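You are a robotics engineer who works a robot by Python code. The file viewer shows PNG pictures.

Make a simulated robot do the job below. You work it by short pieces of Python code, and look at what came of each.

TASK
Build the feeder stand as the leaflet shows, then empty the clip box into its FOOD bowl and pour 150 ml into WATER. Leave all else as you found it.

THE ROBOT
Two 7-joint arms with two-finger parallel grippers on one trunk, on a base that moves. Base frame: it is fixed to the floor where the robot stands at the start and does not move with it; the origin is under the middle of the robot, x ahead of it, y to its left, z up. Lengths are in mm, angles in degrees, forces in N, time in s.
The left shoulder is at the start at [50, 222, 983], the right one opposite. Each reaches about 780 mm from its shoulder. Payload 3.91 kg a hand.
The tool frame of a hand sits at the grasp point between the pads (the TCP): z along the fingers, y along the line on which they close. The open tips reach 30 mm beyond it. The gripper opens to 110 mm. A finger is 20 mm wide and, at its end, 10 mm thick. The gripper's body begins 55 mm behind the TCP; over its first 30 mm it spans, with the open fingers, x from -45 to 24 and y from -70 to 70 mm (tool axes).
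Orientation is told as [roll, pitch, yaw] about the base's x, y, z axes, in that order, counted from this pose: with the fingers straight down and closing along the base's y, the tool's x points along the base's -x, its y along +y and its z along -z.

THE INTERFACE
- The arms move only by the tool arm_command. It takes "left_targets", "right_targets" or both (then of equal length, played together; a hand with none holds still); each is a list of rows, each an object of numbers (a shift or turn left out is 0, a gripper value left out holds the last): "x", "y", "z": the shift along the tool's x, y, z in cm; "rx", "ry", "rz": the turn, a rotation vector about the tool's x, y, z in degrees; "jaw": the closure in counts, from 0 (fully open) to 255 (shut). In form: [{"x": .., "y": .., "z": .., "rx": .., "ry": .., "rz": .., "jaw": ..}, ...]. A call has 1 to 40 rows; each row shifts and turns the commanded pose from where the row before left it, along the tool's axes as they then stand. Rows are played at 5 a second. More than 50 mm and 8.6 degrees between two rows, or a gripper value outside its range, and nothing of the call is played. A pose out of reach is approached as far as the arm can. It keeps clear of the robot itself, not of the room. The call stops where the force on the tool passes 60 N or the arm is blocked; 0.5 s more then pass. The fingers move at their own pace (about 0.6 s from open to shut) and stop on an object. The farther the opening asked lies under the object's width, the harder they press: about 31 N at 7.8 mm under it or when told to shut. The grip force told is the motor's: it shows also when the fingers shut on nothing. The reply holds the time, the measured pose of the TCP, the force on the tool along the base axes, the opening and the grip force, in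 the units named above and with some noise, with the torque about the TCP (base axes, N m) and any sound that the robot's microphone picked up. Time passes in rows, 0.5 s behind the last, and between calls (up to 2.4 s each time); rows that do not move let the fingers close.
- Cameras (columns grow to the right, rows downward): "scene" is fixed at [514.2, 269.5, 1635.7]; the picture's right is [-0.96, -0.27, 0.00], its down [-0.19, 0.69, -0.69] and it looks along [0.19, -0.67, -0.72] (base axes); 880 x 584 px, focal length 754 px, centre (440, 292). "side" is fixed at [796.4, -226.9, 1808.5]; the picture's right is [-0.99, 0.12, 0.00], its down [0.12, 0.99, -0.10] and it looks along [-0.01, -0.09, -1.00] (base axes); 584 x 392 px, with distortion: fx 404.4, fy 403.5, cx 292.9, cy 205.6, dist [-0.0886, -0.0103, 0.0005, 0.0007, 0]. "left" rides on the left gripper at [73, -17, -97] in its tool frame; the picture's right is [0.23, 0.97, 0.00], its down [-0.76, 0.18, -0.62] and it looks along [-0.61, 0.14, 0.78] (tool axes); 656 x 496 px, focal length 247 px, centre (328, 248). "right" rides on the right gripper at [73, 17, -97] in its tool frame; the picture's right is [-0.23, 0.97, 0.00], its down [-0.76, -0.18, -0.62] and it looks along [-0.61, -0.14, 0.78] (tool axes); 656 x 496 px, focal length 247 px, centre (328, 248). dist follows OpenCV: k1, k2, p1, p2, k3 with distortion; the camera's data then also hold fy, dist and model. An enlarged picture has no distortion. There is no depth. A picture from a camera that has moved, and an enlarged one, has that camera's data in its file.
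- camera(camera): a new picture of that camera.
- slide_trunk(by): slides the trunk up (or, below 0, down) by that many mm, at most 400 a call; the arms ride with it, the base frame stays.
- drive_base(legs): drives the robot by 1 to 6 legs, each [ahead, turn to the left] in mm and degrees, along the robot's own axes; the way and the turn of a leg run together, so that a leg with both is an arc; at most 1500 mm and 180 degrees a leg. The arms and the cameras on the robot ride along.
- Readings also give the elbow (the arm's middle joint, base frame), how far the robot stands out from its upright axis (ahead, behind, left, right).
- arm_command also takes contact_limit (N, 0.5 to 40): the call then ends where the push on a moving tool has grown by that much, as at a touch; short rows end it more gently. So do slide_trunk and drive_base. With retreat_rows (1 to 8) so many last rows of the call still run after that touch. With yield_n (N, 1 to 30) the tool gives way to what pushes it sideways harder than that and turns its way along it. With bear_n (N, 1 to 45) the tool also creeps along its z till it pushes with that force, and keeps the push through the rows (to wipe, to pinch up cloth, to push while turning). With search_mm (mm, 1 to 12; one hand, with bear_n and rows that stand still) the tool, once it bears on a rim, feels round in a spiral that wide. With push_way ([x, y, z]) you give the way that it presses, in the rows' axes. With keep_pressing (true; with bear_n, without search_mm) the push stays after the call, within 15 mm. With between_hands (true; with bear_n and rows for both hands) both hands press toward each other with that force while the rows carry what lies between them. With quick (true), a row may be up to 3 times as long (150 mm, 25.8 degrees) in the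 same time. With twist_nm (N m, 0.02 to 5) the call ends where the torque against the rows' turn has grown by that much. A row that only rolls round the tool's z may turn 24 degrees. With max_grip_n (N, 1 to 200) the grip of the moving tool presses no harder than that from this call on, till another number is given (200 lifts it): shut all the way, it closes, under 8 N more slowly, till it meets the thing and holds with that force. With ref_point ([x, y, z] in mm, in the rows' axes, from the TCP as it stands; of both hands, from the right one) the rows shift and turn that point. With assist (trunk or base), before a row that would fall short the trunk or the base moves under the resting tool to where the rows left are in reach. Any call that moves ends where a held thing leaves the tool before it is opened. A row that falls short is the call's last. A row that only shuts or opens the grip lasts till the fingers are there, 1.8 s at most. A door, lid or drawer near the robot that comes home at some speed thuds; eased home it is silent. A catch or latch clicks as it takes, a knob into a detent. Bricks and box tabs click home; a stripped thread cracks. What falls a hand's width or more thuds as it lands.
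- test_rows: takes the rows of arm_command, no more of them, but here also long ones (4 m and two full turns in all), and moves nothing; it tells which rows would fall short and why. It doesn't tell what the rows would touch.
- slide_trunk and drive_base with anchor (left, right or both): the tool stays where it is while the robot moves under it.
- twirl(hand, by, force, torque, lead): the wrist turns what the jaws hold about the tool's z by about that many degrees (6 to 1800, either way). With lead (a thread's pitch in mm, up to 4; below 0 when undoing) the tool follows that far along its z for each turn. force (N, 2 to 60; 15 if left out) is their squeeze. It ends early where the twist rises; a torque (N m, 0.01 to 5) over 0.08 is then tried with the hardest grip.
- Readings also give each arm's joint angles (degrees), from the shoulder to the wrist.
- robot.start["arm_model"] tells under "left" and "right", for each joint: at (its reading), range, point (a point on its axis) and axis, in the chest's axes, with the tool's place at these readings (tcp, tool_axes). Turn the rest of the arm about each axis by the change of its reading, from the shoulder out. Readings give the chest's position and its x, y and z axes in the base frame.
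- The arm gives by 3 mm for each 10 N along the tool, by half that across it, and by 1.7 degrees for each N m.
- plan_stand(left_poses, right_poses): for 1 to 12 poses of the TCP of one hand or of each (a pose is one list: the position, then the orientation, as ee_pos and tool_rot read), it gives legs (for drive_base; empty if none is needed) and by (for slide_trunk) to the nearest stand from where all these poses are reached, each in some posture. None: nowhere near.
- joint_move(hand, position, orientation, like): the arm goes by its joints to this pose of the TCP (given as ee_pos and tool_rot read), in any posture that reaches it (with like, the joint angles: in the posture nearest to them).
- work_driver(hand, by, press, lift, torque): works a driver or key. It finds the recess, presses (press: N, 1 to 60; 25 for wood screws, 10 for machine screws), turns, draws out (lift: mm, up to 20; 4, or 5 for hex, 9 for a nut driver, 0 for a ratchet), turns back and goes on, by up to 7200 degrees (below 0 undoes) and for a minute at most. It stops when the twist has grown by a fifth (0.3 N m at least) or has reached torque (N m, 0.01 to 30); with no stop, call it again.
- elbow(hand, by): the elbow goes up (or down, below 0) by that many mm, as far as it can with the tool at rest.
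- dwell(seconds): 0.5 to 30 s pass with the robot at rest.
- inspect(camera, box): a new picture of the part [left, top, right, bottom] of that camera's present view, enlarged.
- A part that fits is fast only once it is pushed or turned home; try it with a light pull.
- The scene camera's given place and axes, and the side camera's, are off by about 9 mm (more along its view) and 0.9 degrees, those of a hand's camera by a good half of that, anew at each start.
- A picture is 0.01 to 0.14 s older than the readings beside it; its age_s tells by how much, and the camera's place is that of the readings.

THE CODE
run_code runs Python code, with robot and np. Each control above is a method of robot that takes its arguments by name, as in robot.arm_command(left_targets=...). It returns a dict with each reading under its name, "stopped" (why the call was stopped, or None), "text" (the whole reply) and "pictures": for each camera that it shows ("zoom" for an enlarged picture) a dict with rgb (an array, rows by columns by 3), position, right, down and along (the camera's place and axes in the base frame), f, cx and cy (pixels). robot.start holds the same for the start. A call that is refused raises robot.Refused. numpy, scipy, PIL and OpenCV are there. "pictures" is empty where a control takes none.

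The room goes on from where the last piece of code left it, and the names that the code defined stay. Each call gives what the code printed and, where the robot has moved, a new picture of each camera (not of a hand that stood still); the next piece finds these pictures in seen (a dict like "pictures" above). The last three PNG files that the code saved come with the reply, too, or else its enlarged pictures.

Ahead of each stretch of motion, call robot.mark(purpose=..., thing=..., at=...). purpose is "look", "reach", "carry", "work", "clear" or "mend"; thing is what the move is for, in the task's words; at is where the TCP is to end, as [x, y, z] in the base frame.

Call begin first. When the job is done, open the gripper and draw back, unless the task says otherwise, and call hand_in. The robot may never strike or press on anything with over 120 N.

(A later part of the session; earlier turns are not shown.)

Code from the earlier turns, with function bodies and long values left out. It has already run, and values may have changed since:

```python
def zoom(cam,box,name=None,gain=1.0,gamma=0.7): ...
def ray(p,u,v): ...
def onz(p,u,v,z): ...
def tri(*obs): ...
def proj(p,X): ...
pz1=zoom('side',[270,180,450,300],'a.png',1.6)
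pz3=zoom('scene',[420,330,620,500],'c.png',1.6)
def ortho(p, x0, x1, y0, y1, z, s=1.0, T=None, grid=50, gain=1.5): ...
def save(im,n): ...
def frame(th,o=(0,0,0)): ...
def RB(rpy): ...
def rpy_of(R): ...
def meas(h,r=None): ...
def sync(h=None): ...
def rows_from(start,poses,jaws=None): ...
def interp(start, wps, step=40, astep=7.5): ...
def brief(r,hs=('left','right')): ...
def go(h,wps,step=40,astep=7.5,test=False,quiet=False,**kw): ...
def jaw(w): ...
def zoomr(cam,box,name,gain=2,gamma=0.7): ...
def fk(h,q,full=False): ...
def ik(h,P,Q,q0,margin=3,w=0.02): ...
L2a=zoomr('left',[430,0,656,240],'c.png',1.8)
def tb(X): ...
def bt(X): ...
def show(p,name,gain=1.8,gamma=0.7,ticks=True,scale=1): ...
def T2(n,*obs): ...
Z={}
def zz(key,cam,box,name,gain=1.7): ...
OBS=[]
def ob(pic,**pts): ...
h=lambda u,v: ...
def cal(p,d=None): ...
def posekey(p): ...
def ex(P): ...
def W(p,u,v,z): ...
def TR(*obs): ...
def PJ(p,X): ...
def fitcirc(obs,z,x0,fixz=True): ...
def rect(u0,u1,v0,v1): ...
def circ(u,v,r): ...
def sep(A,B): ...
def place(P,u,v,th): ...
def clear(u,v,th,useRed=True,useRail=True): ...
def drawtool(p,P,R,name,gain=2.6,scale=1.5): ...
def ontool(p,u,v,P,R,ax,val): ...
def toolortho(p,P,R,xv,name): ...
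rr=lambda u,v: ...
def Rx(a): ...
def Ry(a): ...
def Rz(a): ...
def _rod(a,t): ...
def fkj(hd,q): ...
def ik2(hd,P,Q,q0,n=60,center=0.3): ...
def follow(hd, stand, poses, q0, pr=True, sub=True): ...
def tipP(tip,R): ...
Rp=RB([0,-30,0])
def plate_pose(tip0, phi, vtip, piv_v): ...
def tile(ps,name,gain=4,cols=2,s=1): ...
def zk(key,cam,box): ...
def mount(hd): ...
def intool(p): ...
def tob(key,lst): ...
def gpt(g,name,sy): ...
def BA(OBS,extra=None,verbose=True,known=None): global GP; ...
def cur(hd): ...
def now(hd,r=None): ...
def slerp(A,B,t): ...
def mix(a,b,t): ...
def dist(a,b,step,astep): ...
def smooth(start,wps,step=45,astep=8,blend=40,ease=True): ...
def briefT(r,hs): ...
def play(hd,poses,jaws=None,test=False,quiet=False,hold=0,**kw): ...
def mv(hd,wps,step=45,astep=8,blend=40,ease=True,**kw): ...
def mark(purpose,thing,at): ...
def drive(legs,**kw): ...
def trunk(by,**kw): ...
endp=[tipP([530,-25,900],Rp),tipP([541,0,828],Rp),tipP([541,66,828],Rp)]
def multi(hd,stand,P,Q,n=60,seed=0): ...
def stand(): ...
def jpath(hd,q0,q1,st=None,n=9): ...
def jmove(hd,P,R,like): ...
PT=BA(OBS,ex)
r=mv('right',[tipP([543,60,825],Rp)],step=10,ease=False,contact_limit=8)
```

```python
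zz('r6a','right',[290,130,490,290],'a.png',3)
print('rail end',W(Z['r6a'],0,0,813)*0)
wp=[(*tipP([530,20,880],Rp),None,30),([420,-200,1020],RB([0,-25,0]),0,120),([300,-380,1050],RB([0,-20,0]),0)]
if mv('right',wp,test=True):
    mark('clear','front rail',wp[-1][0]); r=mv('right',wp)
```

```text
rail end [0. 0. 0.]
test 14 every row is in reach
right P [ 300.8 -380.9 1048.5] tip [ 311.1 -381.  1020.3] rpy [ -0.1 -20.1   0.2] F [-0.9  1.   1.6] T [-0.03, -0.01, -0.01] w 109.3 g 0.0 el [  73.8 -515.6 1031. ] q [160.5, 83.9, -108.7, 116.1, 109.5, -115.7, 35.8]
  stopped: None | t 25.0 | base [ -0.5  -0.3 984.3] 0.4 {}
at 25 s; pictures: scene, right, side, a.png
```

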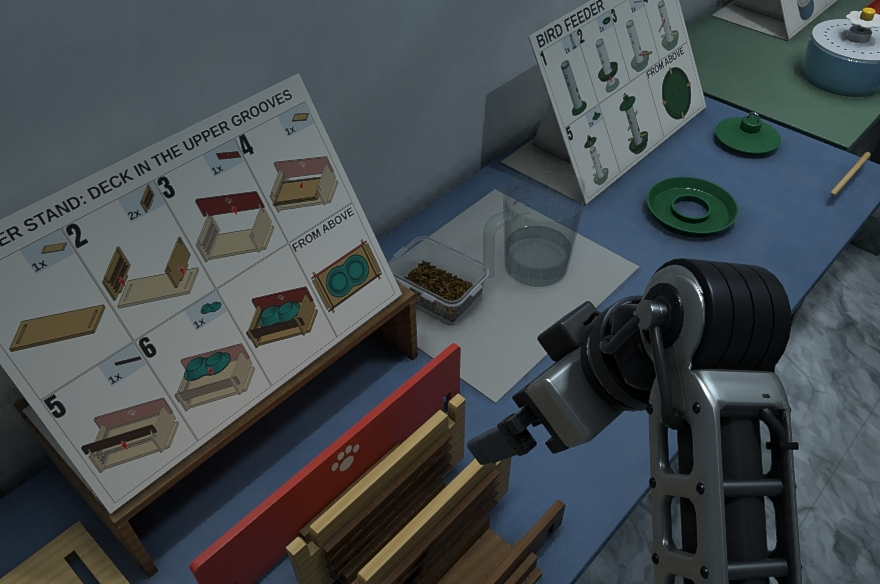

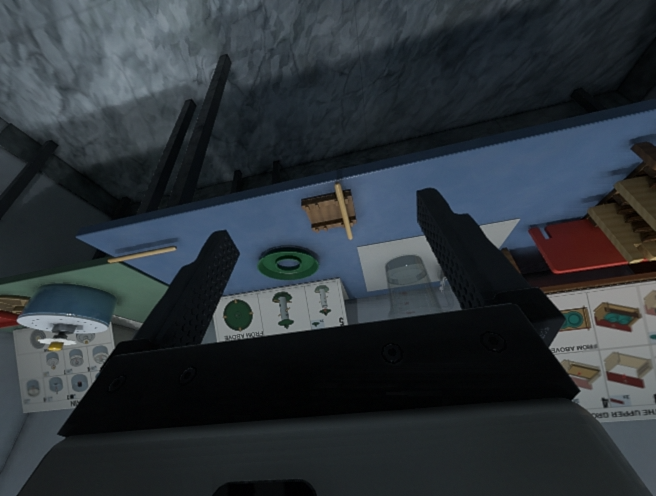

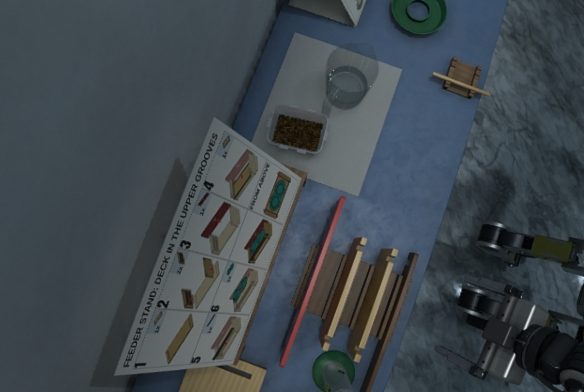

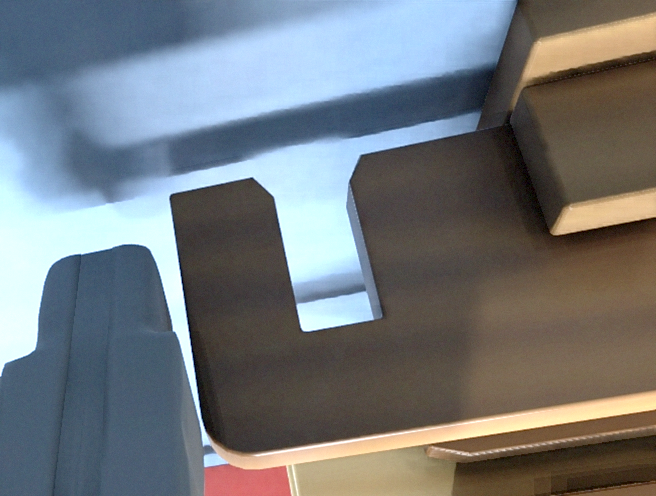

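```python
def WU(p,u,v,U):
    o,d=ray(cal(p),u,v);o=tb(o);d=tb(d);return o+d*(U-o[0])/d[0]
def WV(p,u,v,V):
    o,d=ray(cal(p),u,v);o=tb(o);d=tb(d);return o+d*(V-o[1])/d[1]
for uv in [(171,195),(251,178),(274,197),(301,332),(383,319),(351,179),(361,155),(245,453),(650,392)]: print(uv,WU(Z['r6a'],*uv,532))
mark('reach','base plate',[818,303,1170])
r=drive([[168,46.5],[168,-46.9]])
```

```text
(171, 195) [532.   73.2 812.2]
(251, 178) [532.   88.1 812.1]
(274, 197) [532.   91.4 817.1]
(301, 332) [532.   91.3 843.9]
(383, 319) [532.  104.5 844.2]
(351, 179) [532.  105.1 816.7]
(361, 155) [532.  107.8 812.2]
(245, 453) [532.   78.9 862.8]
(650, 392) [532.  138.9 863.1]
left P [ 823.1  295.8 1169. ] tip [ 838.   294.5 1143. ] rpy [  0.3 -29.9  -5.8] F [ 0.1 -1.4 -0.3] T [0.01, 0.0, 0.0] w 110.0 g 0.1 el [ 566.1  466.8 1164.5] q [130.4, 27.2, -85.0, 65.6, 96.4, -101.3, 35.2]
right P [ 596.2 -252.9 1049.3] tip [ 606.5 -253.1 1021.1] rpy [ -0.1 -20.1  -0.9] F [-0.4  0.8  0.2] T [0.01, 0.02, 0.0] w 109.3 g 0.1 el [ 367.2 -387.3 1031.3] q [166.3, 83.6, -115.0, 116.2, 109.8, -115.0, 35.7]
  stopped: None | t 29.9 | base [302.2 133.4 984.4] -0.8 {}
at 30 s; pictures: scene, right, left, side
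```

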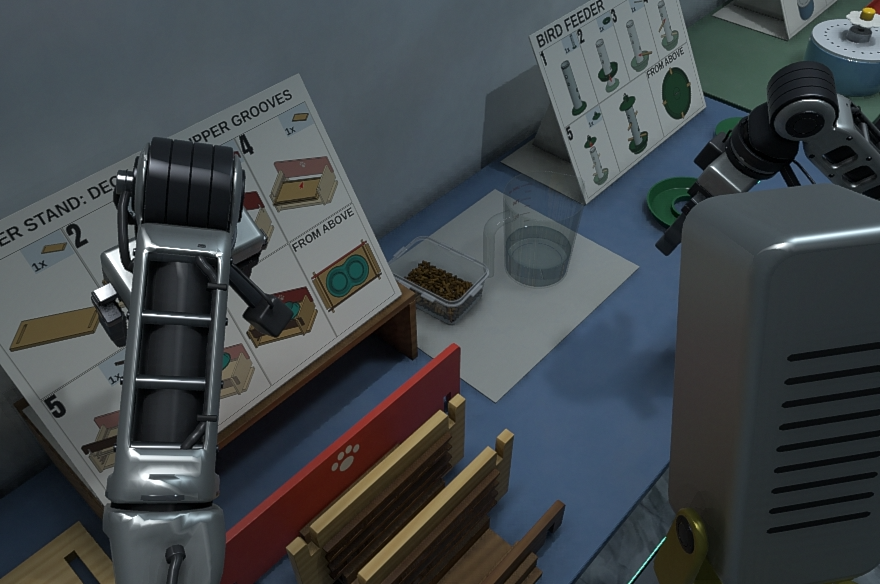

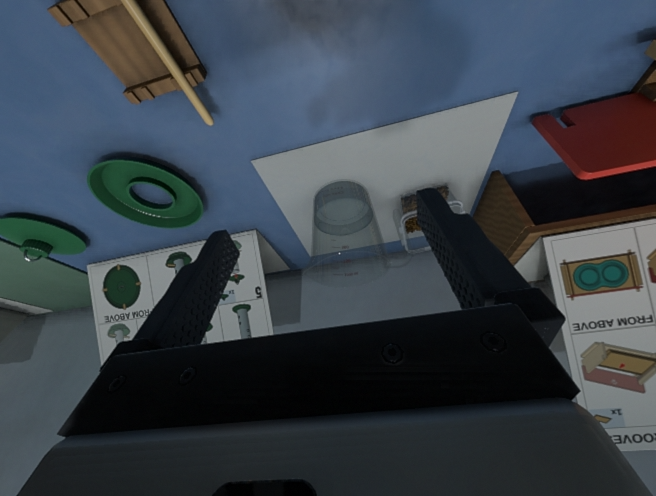

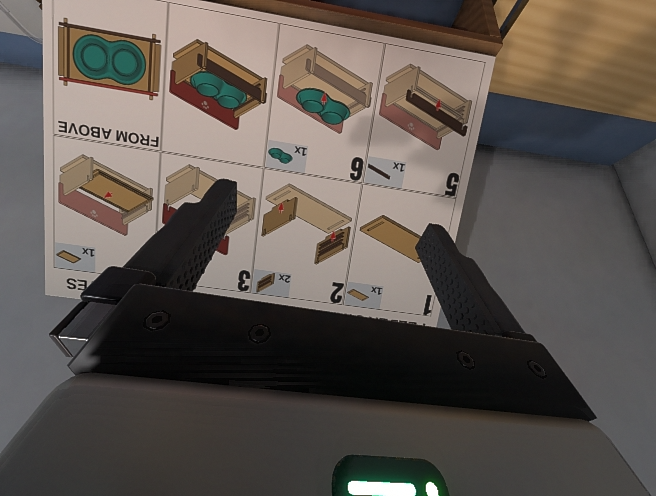

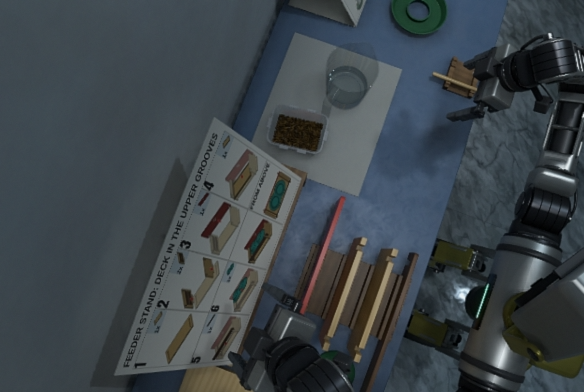

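```python
p=zoomr('left',[45,15,275,135],'a.png',1.8)
p=zoomr('left',[255,165,365,275],'b.png',1.8)
zz('r7a','right',[295,170,475,306],'c.png',2.2)
```

```text
at 30 s; pictures: a.png, b.png, c.png
```

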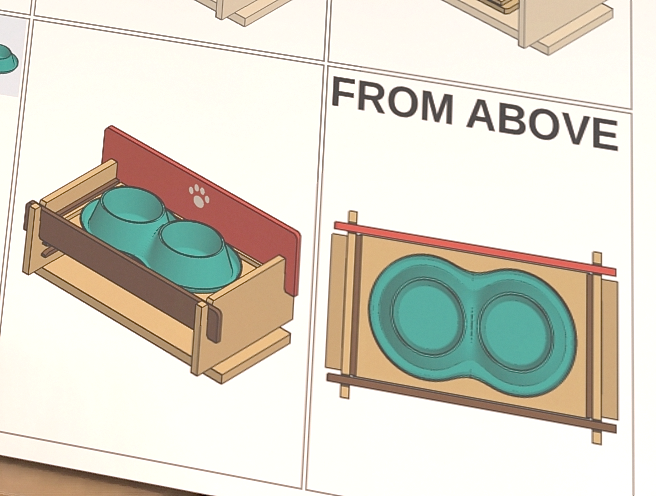

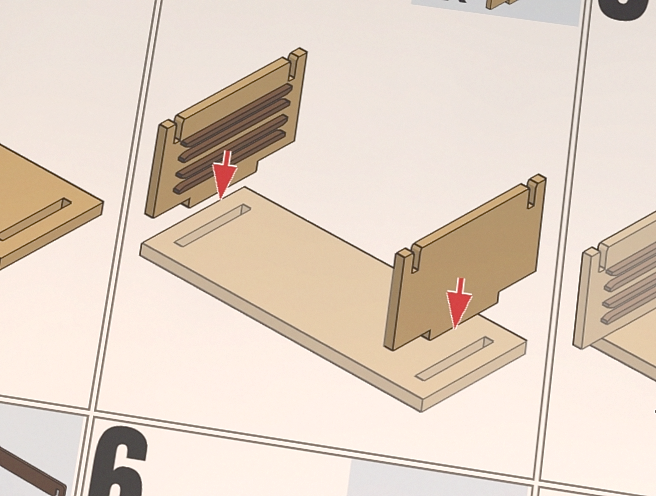

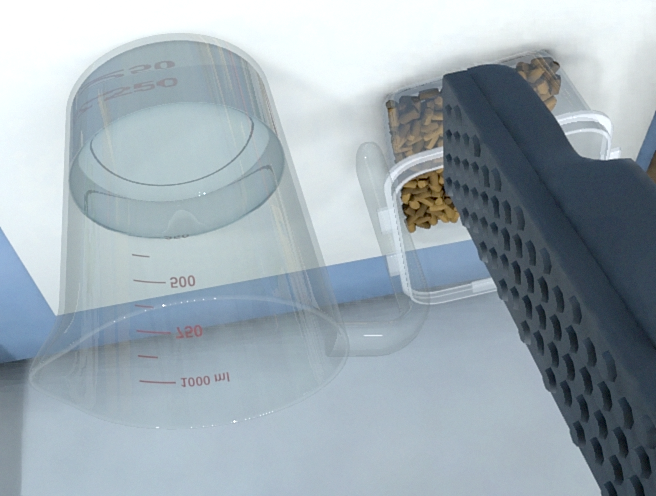

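```python
wp=[(*tipP([826,462,1030],Rp),jaw(25),60),tipP([843,466,900],Rp)]
full=wp+[tipP([852,466,807],Rp)]
if mv('left',full,test=True):
    mark('reach','base plate',tipP([852,466,807],Rp)[0]); r=mv('left',wp)
```

```text
test 11 every row is in reach
left P [828.8 465.4 926. ] tip [843.8 465.3 900.1] rpy [ -0.  -30.2  -0.1] F [-0.3 -0.  -0.9] T [-0.0, -0.01, 0.01] w 24.8 g 0.0 el [ 492.8  613.3 1026.2] q [108.7, 65.5, -93.3, 99.6, 82.5, -77.3, 35.6]
  stopped: None | t 32.2 | base [302.4 133.4 981.7] -0.8 {}
at 32 s; pictures: scene, left, side
```

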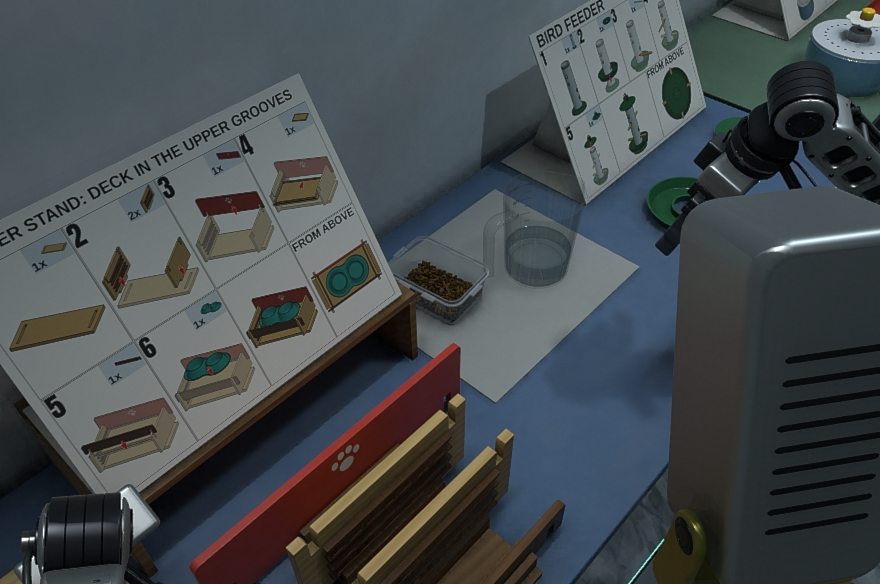

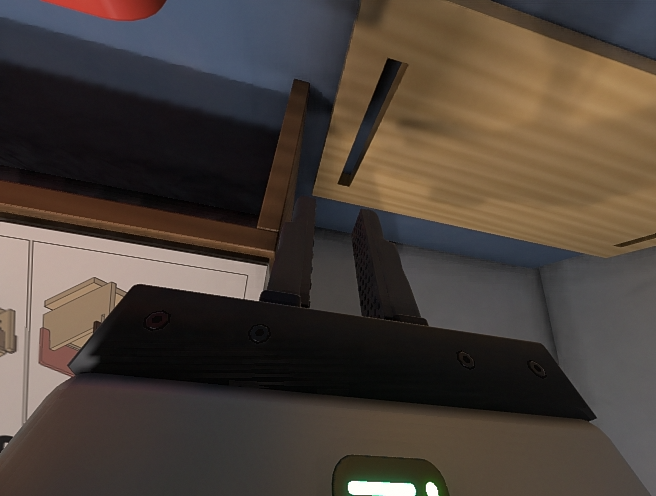

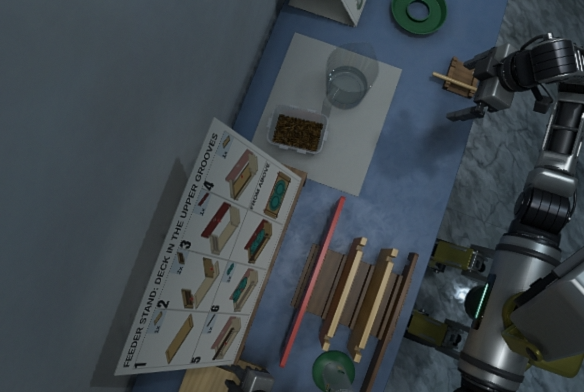

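```python
zz('l3a','left',[280,35,430,120],'a.png',2)
zz('l3b','left',[280,150,400,240],'b.png',2)
zz('l3c','left',[570,200,656,265],'c.png',2)
```

```text
at 32 s; pictures: a.png, b.png, c.png
```

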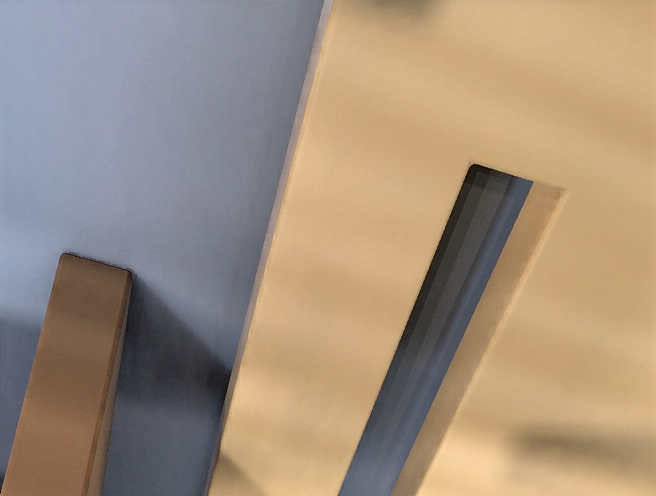

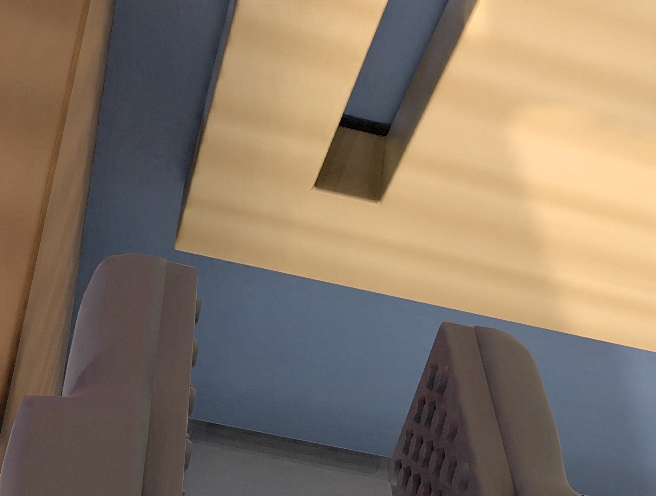

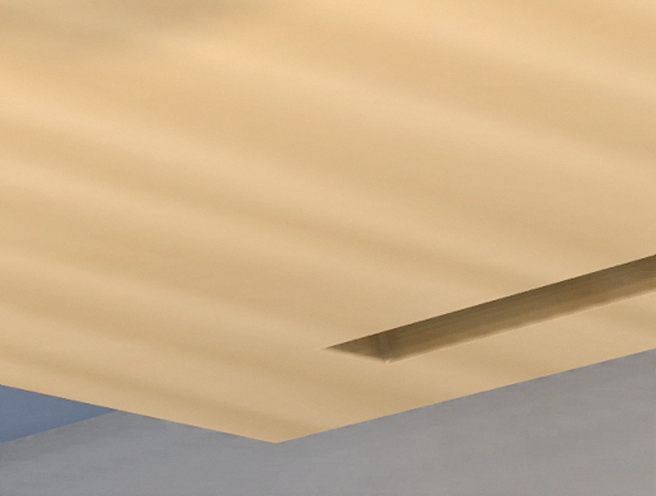

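```python
ob(Z['l3a'],slotRFR=(471,162),slotRFL=(567,189),risFL=(132,271),risFR=(61,252))
ob(Z['l3b'],slotRBR=(313,188),slotRBL=(381,203),baseBR=(175,248))
ob(Z['l3c'],baseBL=(276,443),slotLBR=(325,349),slotLBL=(387,361))
ob(Z['sc3'],risFL=(776,551),risFR=(820,516))
def ex(P):
    z=lambda n:P[n][2];r=[]
    for g in (['baseFL','baseBL','baseFR','baseBR','slotLFL','slotLFR','slotLBL','slotLBR','slotRFL','slotRFR','slotRBL','slotRBR'],['papNL','papNR','papFR'],['risFL','risFR','holdFL','baseFLb']):
        m=np.mean([z(n) for n in g]); r+=[(z(n)-m)/0.3 for n in g]
    r.append((z('papNL')-1-z('risFL'))/.7)
    return r
OBS[:]=[o for o in OBS if o[0]!='corner']
PT=BA(OBS,ex)
for k,v in PT.items(): print(k,tb(v),end='; ')
zt=PT['baseFL'][2];print()
for k,uv in [('l3a',(471,162)),('l3a',(567,189)),('l3b',(313,188)),('l3b',(381,203)),('l3b',(175,248)),('l3a',(333,0))]: print(W(Z[k],*uv,zt))
print('cam',tb(cal(Z['l3a'])['position']), 'tool from cam', tb(Z['l3a']['position']-now('left')[1]@np.zeros(3)-meas('left')[1]@mount('left')[0]), cur('left')[0])
for uv in[(197,268),(443,322)]:
    p=cal(intool(Z['l3b']));o,d=ray(p,*uv);print(o+d*(29.3-o[2])/d[2])
```

```text
rms 0.4816342250541331 G [  9.5  56.   29.3  23.5  46.1  25.3 -65.2]
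scene [-8.36, -2.57, 1.11, 0.49, -0.41, 0.21] [1.34, 1.24, 1.12, 0.08, 0.09, 0.08]
side [-2.1, -0.88, 8.5, 0.31, 0.1, -0.04] [1.86, 1.61, 1.2, 0.1, 0.14, 0.08]
left [-4.8, -1.6, -0.55, 0.16, 0.35, -0.14] [0.19, 0.48, 1.01, 0.1, 0.07, 0.05]
right [5.44, -6.08, -0.99, 0.06, -0.25, -0.08] [0.21, 0.49, 1.02, 0.12, 0.08, 0.06]
tool res [-0.3  0.2 -0.5  0.3 -0.7 -0.6 -0.1 -0.9  0.2 -0.   0.2 -0.1 -0.1  0.3
  0.2  0.2 -1.   0.  -0.  -0.2 -0.4  0.4  0.1  0.4  0.2  0.  -0.1  0.2
  0.1 -0.2  0.1 -0.3  0.1 -0.3 -0.2 -0.3 -0.1 -0.4 -0.2 -0.2]
ALF [600.9 337.6 944. ]; ALK [612.9 338.  944.1]; ALbot [600.1 337.8 826.5]; ALni [600.7 309.2 916.5]; ALno [600.8 321.  916.2]; ARF [601.1  88.6 943.4]; ARK [612.6  88.5 944.1]; BLF [671.1 338.  943.7]; BLK [682.5 338.1 944.2]; BLni [671.  309.4 916. ]; BLno [671.  321.3 915.9]; BRF [671.   88.6 943.2]; BRK [682.4  88.5 944.1]; BRbot [670.5  89.3 825.3]; BRni [670.7 117.4 915.9]; BRno [670.8 105.4 915.7]; baseBL [949.7 857.2 818.5]; baseBR [949.4 456.5 818.6]; baseFL [769.9 855.8 818.6]; baseFLb [771.3 858.2 801.2]; baseFR [769.7 455.8 818.5]; birdBL [ 857.6 -441.5  803.8]; holdFL [ 511.2 -361.5  801.2]; leafBL [845.7 433.9 936. ]; papFR [1003.2 -371.3  802.1]; papNL [703.9 -13.3 802.2]; papNR [ 704.8 -371.9  802.2]; perchF [ 469.9 -379.2  825.6]; redni [742.   49.  842.4]; redno [741.6  35.1 842.6]; risFL [838.2 436.6 801.2]; risFR [838.2 425.4 801.2]; slotLBL [920.2 834.  818.5]; slotLBR [920.4 822.1 818.6]; slotLFL [799.3 834.3 818.6]; slotLFR [799.2 821.9 818.6]; slotRBL [920.3 491.1 818.6]; slotRBR [920.3 478.2 818.6]; slotRFL [799.2 491.  818.6]; slotRFR [799.4 478.  818.6]; 
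[798.7 478.6 818.6]
[798.4 491.7 818.6]
[920.  478.7 818.6]
[919.9 491.8 818.6]
[948.9 457.  818.6]
[787.1 456.4 818.6]
cam [715.2 445.1 971.9] tool from cam [827.  466.9 925.8] [828. 466. 926.]
[  9.7 -13.2  29.3]
[ 9.5 13.2 29.3]
at 32 s; pictures: none, as the robot has not moved
```

```python
mark('reach','base plate',tipP([851,466.7,807.5],Rp)[0])
r=mv('left',[tipP([851,466.7,832],Rp)],step=30)
r=mv('left',[tipP([851,466.7,807.5],Rp)],step=4,ease=False,contact_limit=5)
```

```text
left P [836.6 464.  857.9] tip [851.7 464.  831.9] rpy [  0.  -30.1  -0.1] F [-0.5 -0.   0.4] T [-0.0, 0.03, 0.01] w 24.8 g 0.0 el [ 495.1  614.1 1009.7] q [102.2, 66.2, -97.9, 100.8, 77.3, -68.0, 38.2]
  stopped: None | t 33.3 | base [302.4 133.4 982. ] -0.8 {}
left P [836.9 465.1 833.6] tip [851.9 465.1 807.6] rpy [  0.  -30.1  -0.1] F [-1.4  0.3 -1.2] T [-0.03, 0.02, 0.01] w 24.8 g 0.1 el [496.1 615.1 999.5] q [99.2, 66.4, -98.7, 101.2, 75.0, -64.9, 39.4]
  stopped: None | t 35.1 | base [302.4 133.4 981.9] -0.8 {}
at 35 s; pictures: scene, left, side
```

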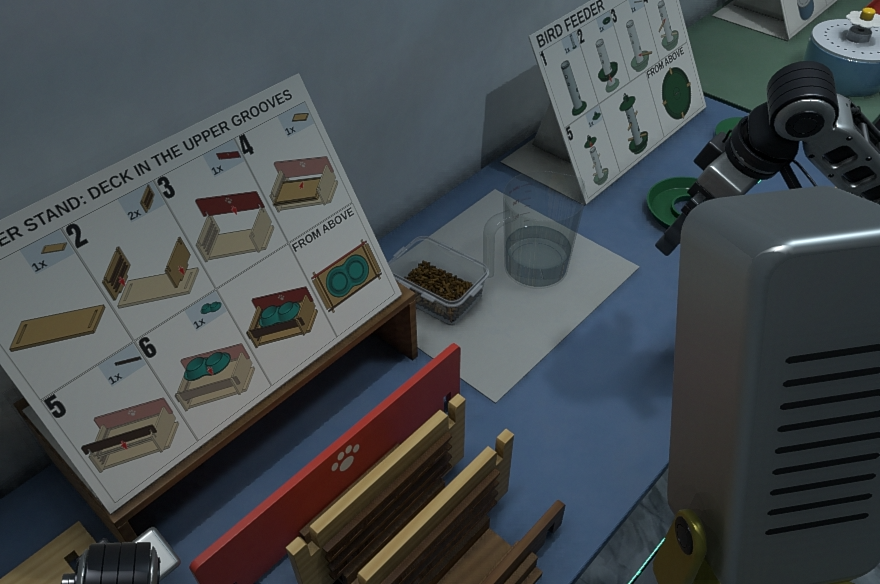

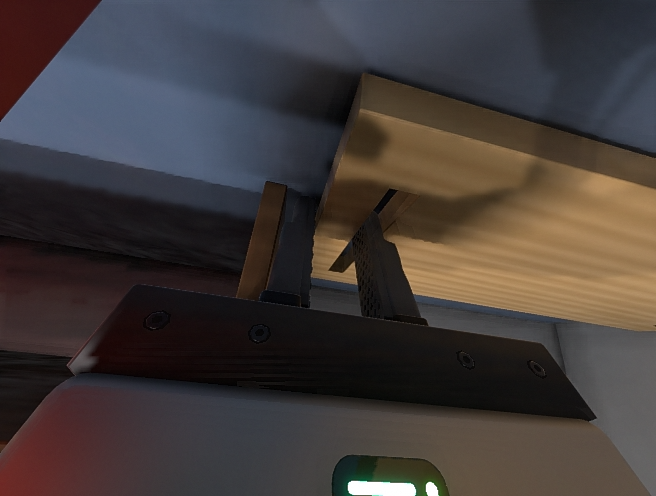

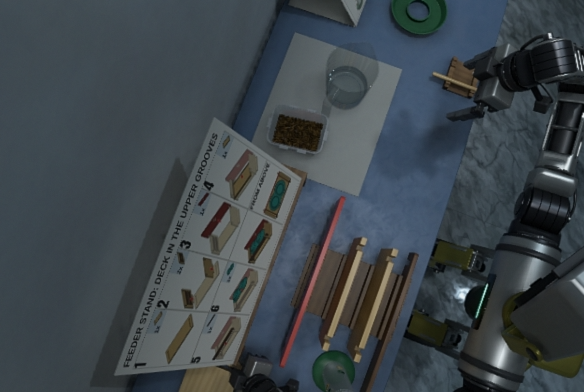

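```python
ZT=801
t0=np.array([851,466.7,807.5]);PIV=857.3
def ppose(phi):
    P,R=plate_pose(t0,phi,None,PIV);tip=P+30*R[:,2];nat=tip[1]-t0[1]
    tip[1]=t0[1]+22*np.tanh(nat/22);return tipP(tip,R)
play('left',[ppose(a) for a in np.arange(3,86,4)],test=True)
mark('reach','base plate',ppose(0)[0])
r=play('left',[cur('left')]*4,[255]*4)
mark('carry','base plate',ppose(85)[0])
r=play('left',[ppose(a) for a in (1,3,6,9,11,12)],hold=3)
```

```text
test 21 every row is in reach
left P [836.8 465.6 833.6] tip [851.9 465.6 807.6] rpy [  0.1 -30.1  -0.1] F [-0.2  2.  -0.8] T [0.03, -0.02, 0.07] w 21.8 g 31.3 el [496.1 615.1 999.5] q [99.2, 66.4, -98.7, 101.2, 74.9, -64.9, 39.4]
  stopped: None | t 36.3 | base [302.4 133.4 981.9] -0.8 {}
left P [836.2 481.4 914.4] tip [851.1 475.9 888.9] rpy [-14. -29.   7.] F [ 0.   1.7 -5. ] T [-0.17, 0.2, 0.02] w 21.8 g 31.0 el [ 484.   622.8 1016.5] q [105.1, 68.8, -91.9, 93.4, 93.1, -70.1, 29.5]
  stopped: None | t 38.4 | base [302.4 133.4 983.8] -0.8 {}
at 38 s; pictures: scene, left, side
```

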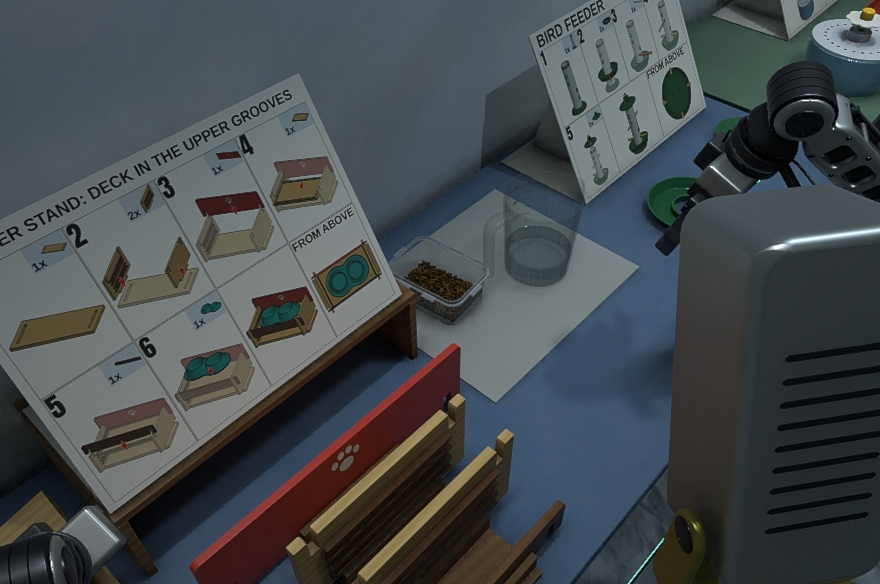

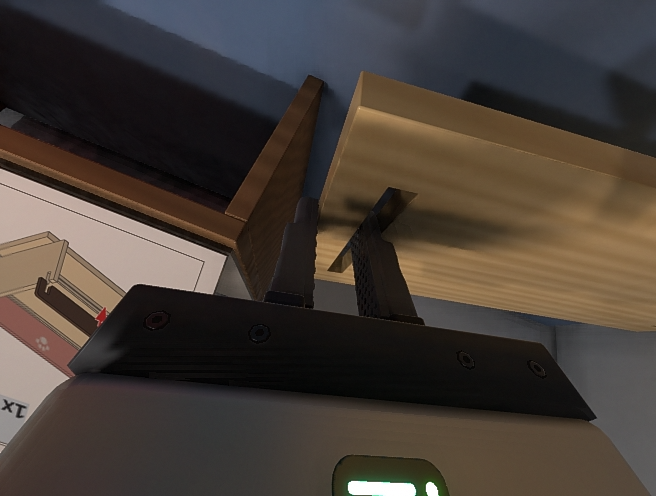

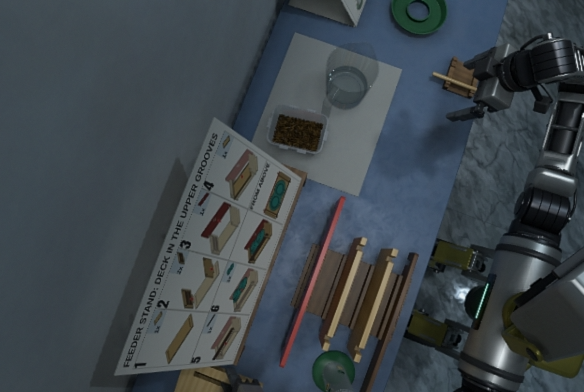

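```python
r=play('left',[ppose(a) for a in (14,18,22,26,30,34,38,42,46,49,50)],hold=2)
```

```text
left P [ 835.2  508.3 1122.9] tip [ 850.1  488.2 1106.3] rpy [-54.3 -18.6  23.8] F [ 0.2 -0.2 -7.3] T [-0.32, 0.25, -0.04] w 21.8 g 31.0 el [ 508.5  596.  1061.9] q [115.5, 59.4, -77.0, 55.8, 125.0, -88.1, 24.4]
  stopped: None | t 41.1 | base [302.4 133.4 985.6] -0.8 {}
at 41 s; pictures: scene, left, side
```

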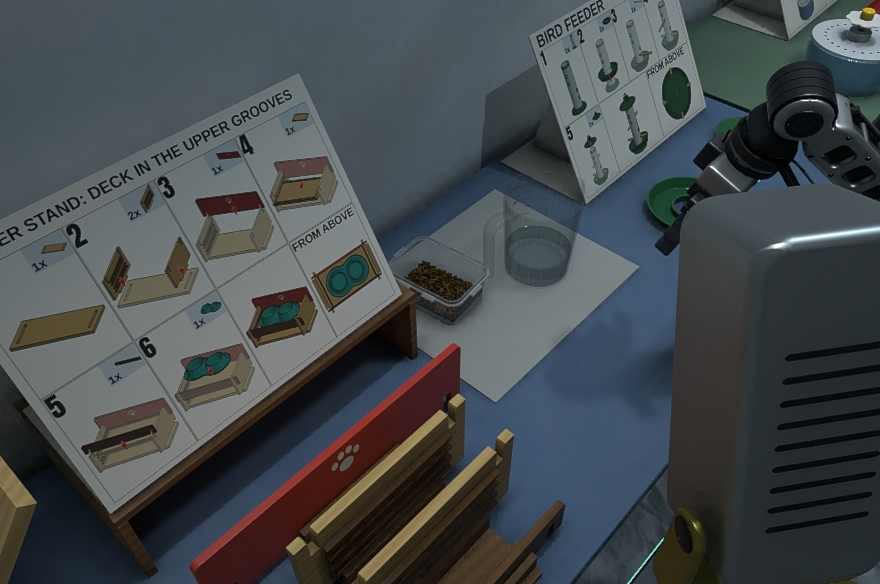

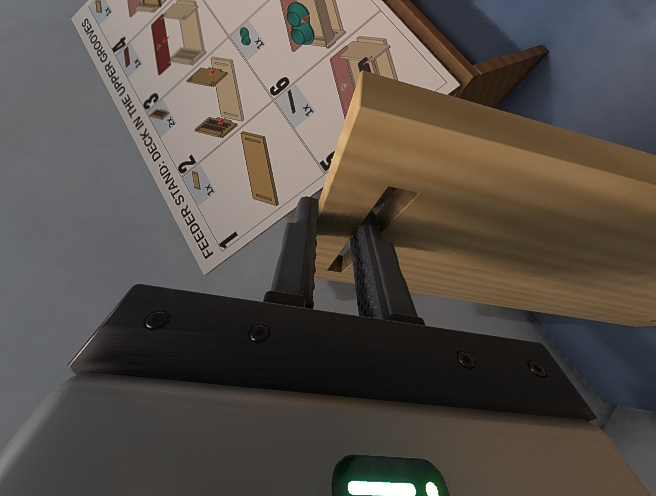

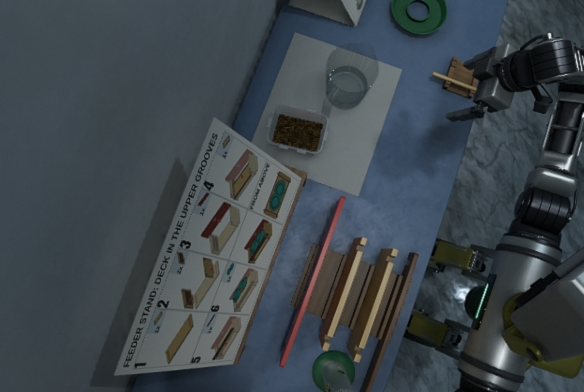

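```python
def up(p,dz): return (p[0]+[0,0,dz],p[1])
ps=[up(ppose(a),dz) for a,dz in ((52,0),(56,0),(60,.3),(64,.6),(68,1),(72,1.3),(76,1.6),(80,2.5),(83,6),(85,14),(86,24),(86,30))]
if play('left',ps,test=True): r=play('left',ps,hold=3)
```

```text
test 12 every row is in reach
left P [ 836.   514.6 1223.5] tip [ 851.   488.7 1221.7] rpy [-86.5  -1.9  29.9] F [ 0.5  0.4 -7.9] T [0.14, 0.18, 0.0] w 21.8 g 31.1 el [ 525.1  581.7 1065.8] q [112.7, 54.8, -65.0, 41.0, 143.3, -84.0, 36.5]
  stopped: None | t 45.0 | base [302.4 133.4 988. ] -0.8 {}
at 45 s; pictures: scene, left, side
```

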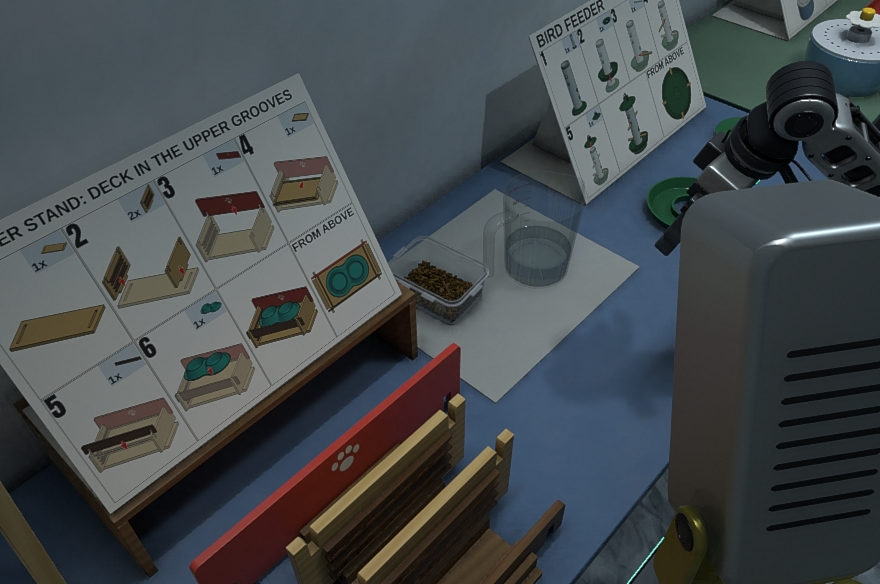

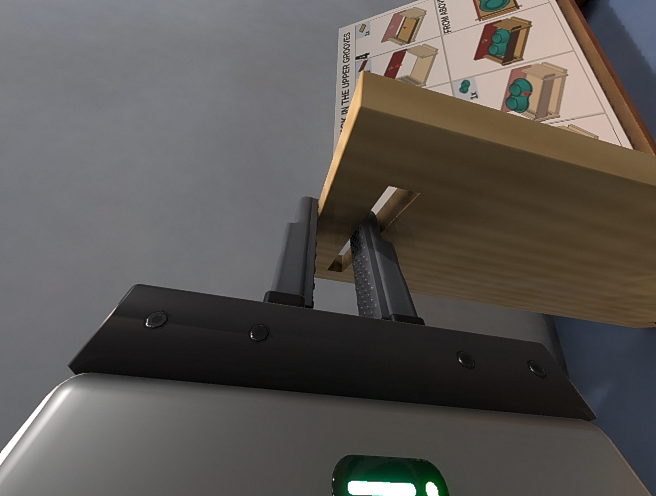

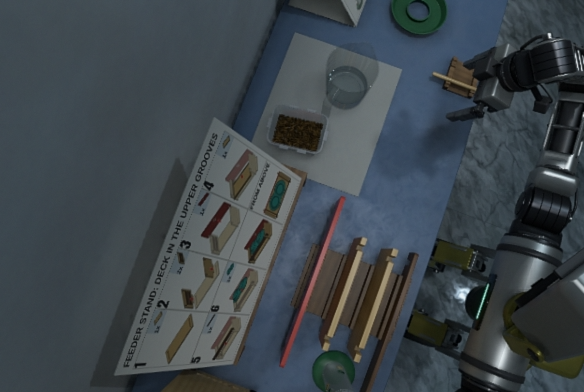

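```python
R86=Rx(-86)@Rp
mark('carry','base plate',[582,40,1192])
r=trunk(215)
P,R=cur('left');print(P,rpy_of(R))
st=stand();Rs=Rz(st[2])
tip=np.array([st[0],st[1],0])+Rs@np.array([423.5,214,0])+[0,0,1437]
wp=[tipP(tip,Rs@R86)]
if mv('left',wp,test=True): r=mv('left',wp,step=30)
```

```text
left P [ 836.1  514.2 1437.6] tip [ 851.1  488.3 1435.8] rpy [-86.5  -1.9  29.9] F [ 0.1 -0.6 -7.9] T [0.08, 0.15, 0.0] w 21.8 g 30.8 el [ 527.9  583.9 1281.6] q [113.8, 54.2, -66.0, 39.8, 143.5, -84.3, 36.5]
right P [ 597.  -255.3 1263.4] tip [ 607.2 -255.6 1235.2] rpy [ -0.2 -19.9  -0.8] F [-0.5 -0.7 -0.7] T [0.03, 0.03, -0.02] w 109.3 g 0.1 el [ 364.1 -388.6 1245.1] q [167.9, 83.3, -116.4, 115.9, 110.1, -115.0, 35.6]
  stopped: None | t 48.7 | base [ 302.4  133.4 1197.7] -0.8 {}
[ 836.1  514.2 1437.6] [-86.5  -1.9  29.9]
test 6 every row is in reach
left P [ 715.3  367.1 1436.6] tip [ 730.   341.  1434.8] rpy [-86.5  -1.9  29.3] F [-0.3  0.2 -7. ] T [0.06, 0.17, 0.01] w 21.8 g 31.2 el [ 446.4  635.5 1243.4] q [111.1, 74.3, -63.3, 100.1, 140.4, -53.0, 65.8]
  stopped: None | t 50.5 | base [ 302.4  133.4 1199.9] -0.8 {}
at 51 s; pictures: scene, right, left, side
```

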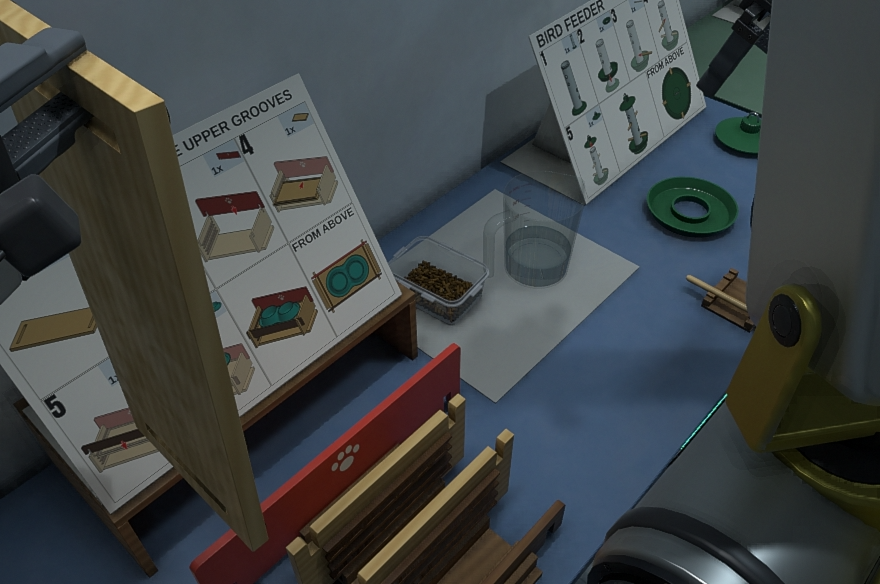

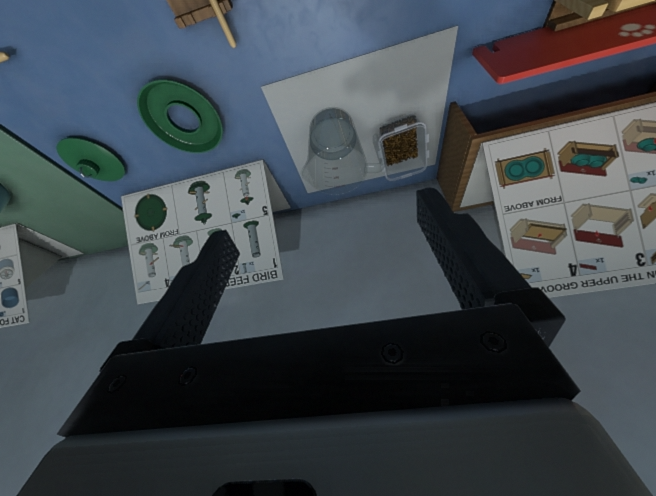

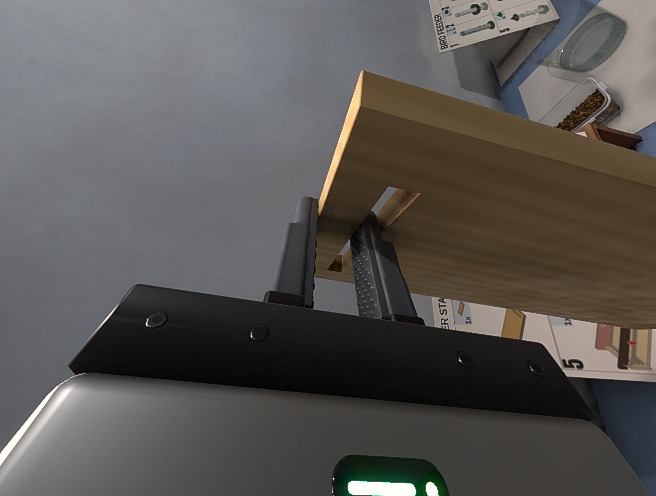

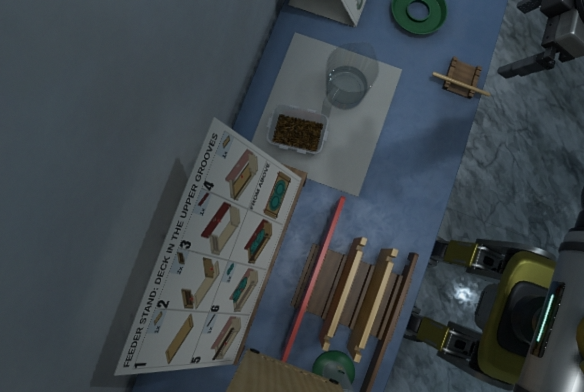

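```python
zk('r8a','right',[290,95,440,208])
r=drive([[-100,90.8],[-205,0],[-100,-90]])
```

```text
left P [ 576.2   58.7 1437.9] tip [ 591.9   33.2 1435.9] rpy [-86.2  -1.9  31.7] F [-0.1  0.6 -7.9] T [0.09, 0.16, 0.0] w 21.8 g 31.1 el [ 298.4  310.  1242.9] q [111.0, 74.1, -63.0, 99.7, 140.3, -53.5, 65.7]
right P [ 485.8 -567.3 1263.6] tip [ 496.1 -567.1 1235.4] rpy [ -0.2 -20.1   1.8] F [-0.   0.2  0.7] T [0.02, 0.01, -0.01] w 109.3 g 0.0 el [ 261.6 -712.1 1247.7] q [167.4, 83.5, -116.2, 116.1, 109.9, -114.8, 35.6]
  stopped: None | t 59.9 | base [ 174.  -195.3 1199.1] 1.7 {}
at 60 s; pictures: scene, right, left, side, 178_zoom.png
```

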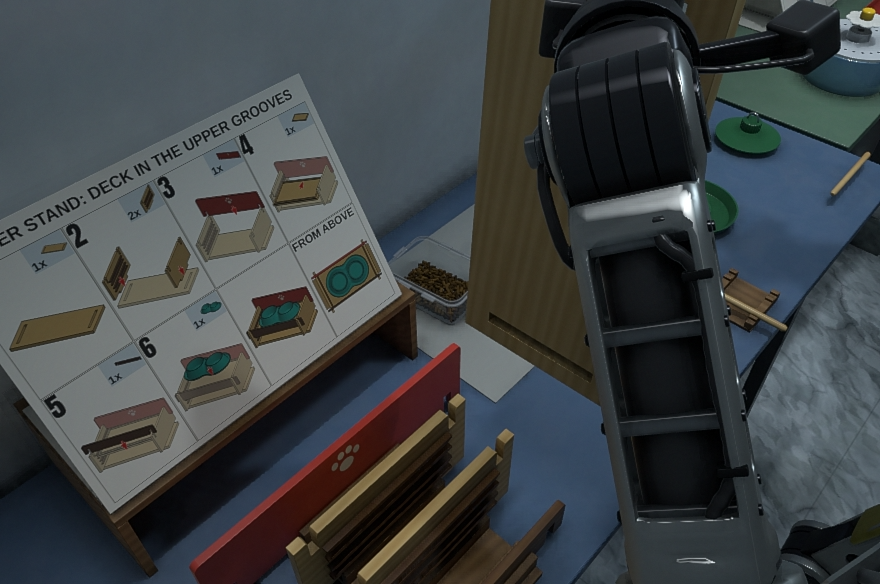

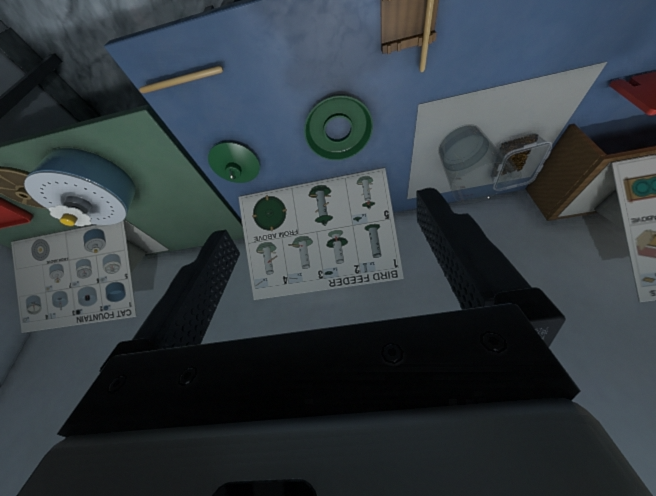

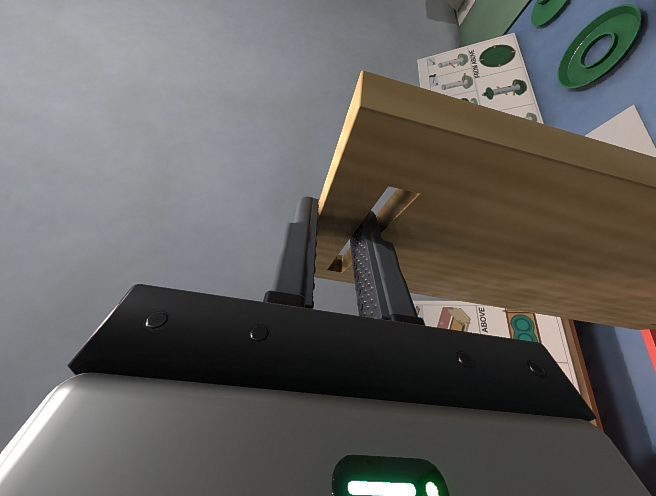

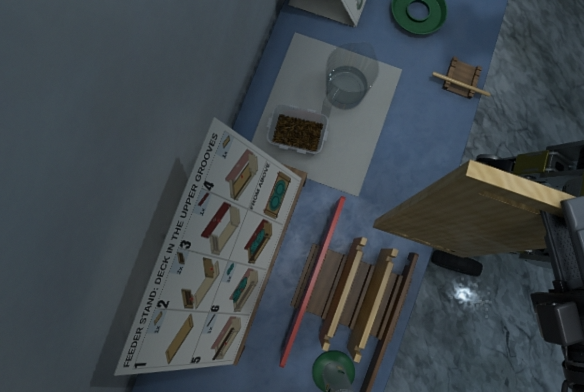

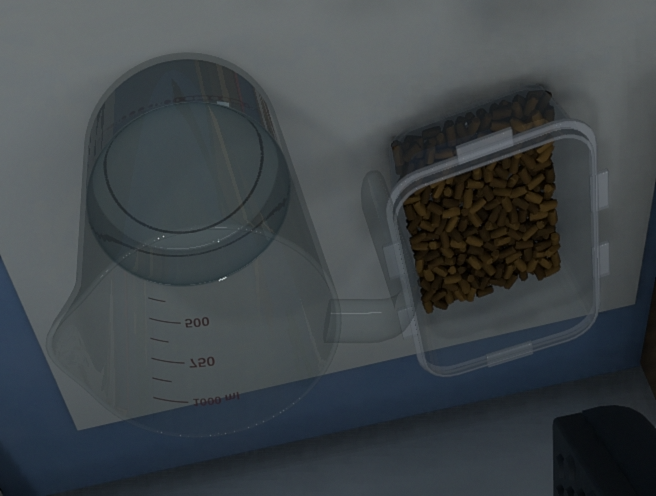

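```python
zz('p1','left',[300,55,480,215],'a.png',2.2)
zz('p2','scene',[450,290,610,410],'b.png',2.2)
zz('p3','side',[365,150,505,255],'c.png',2.2)
```

```text
at 60 s; pictures: a.png, b.png, c.png
```

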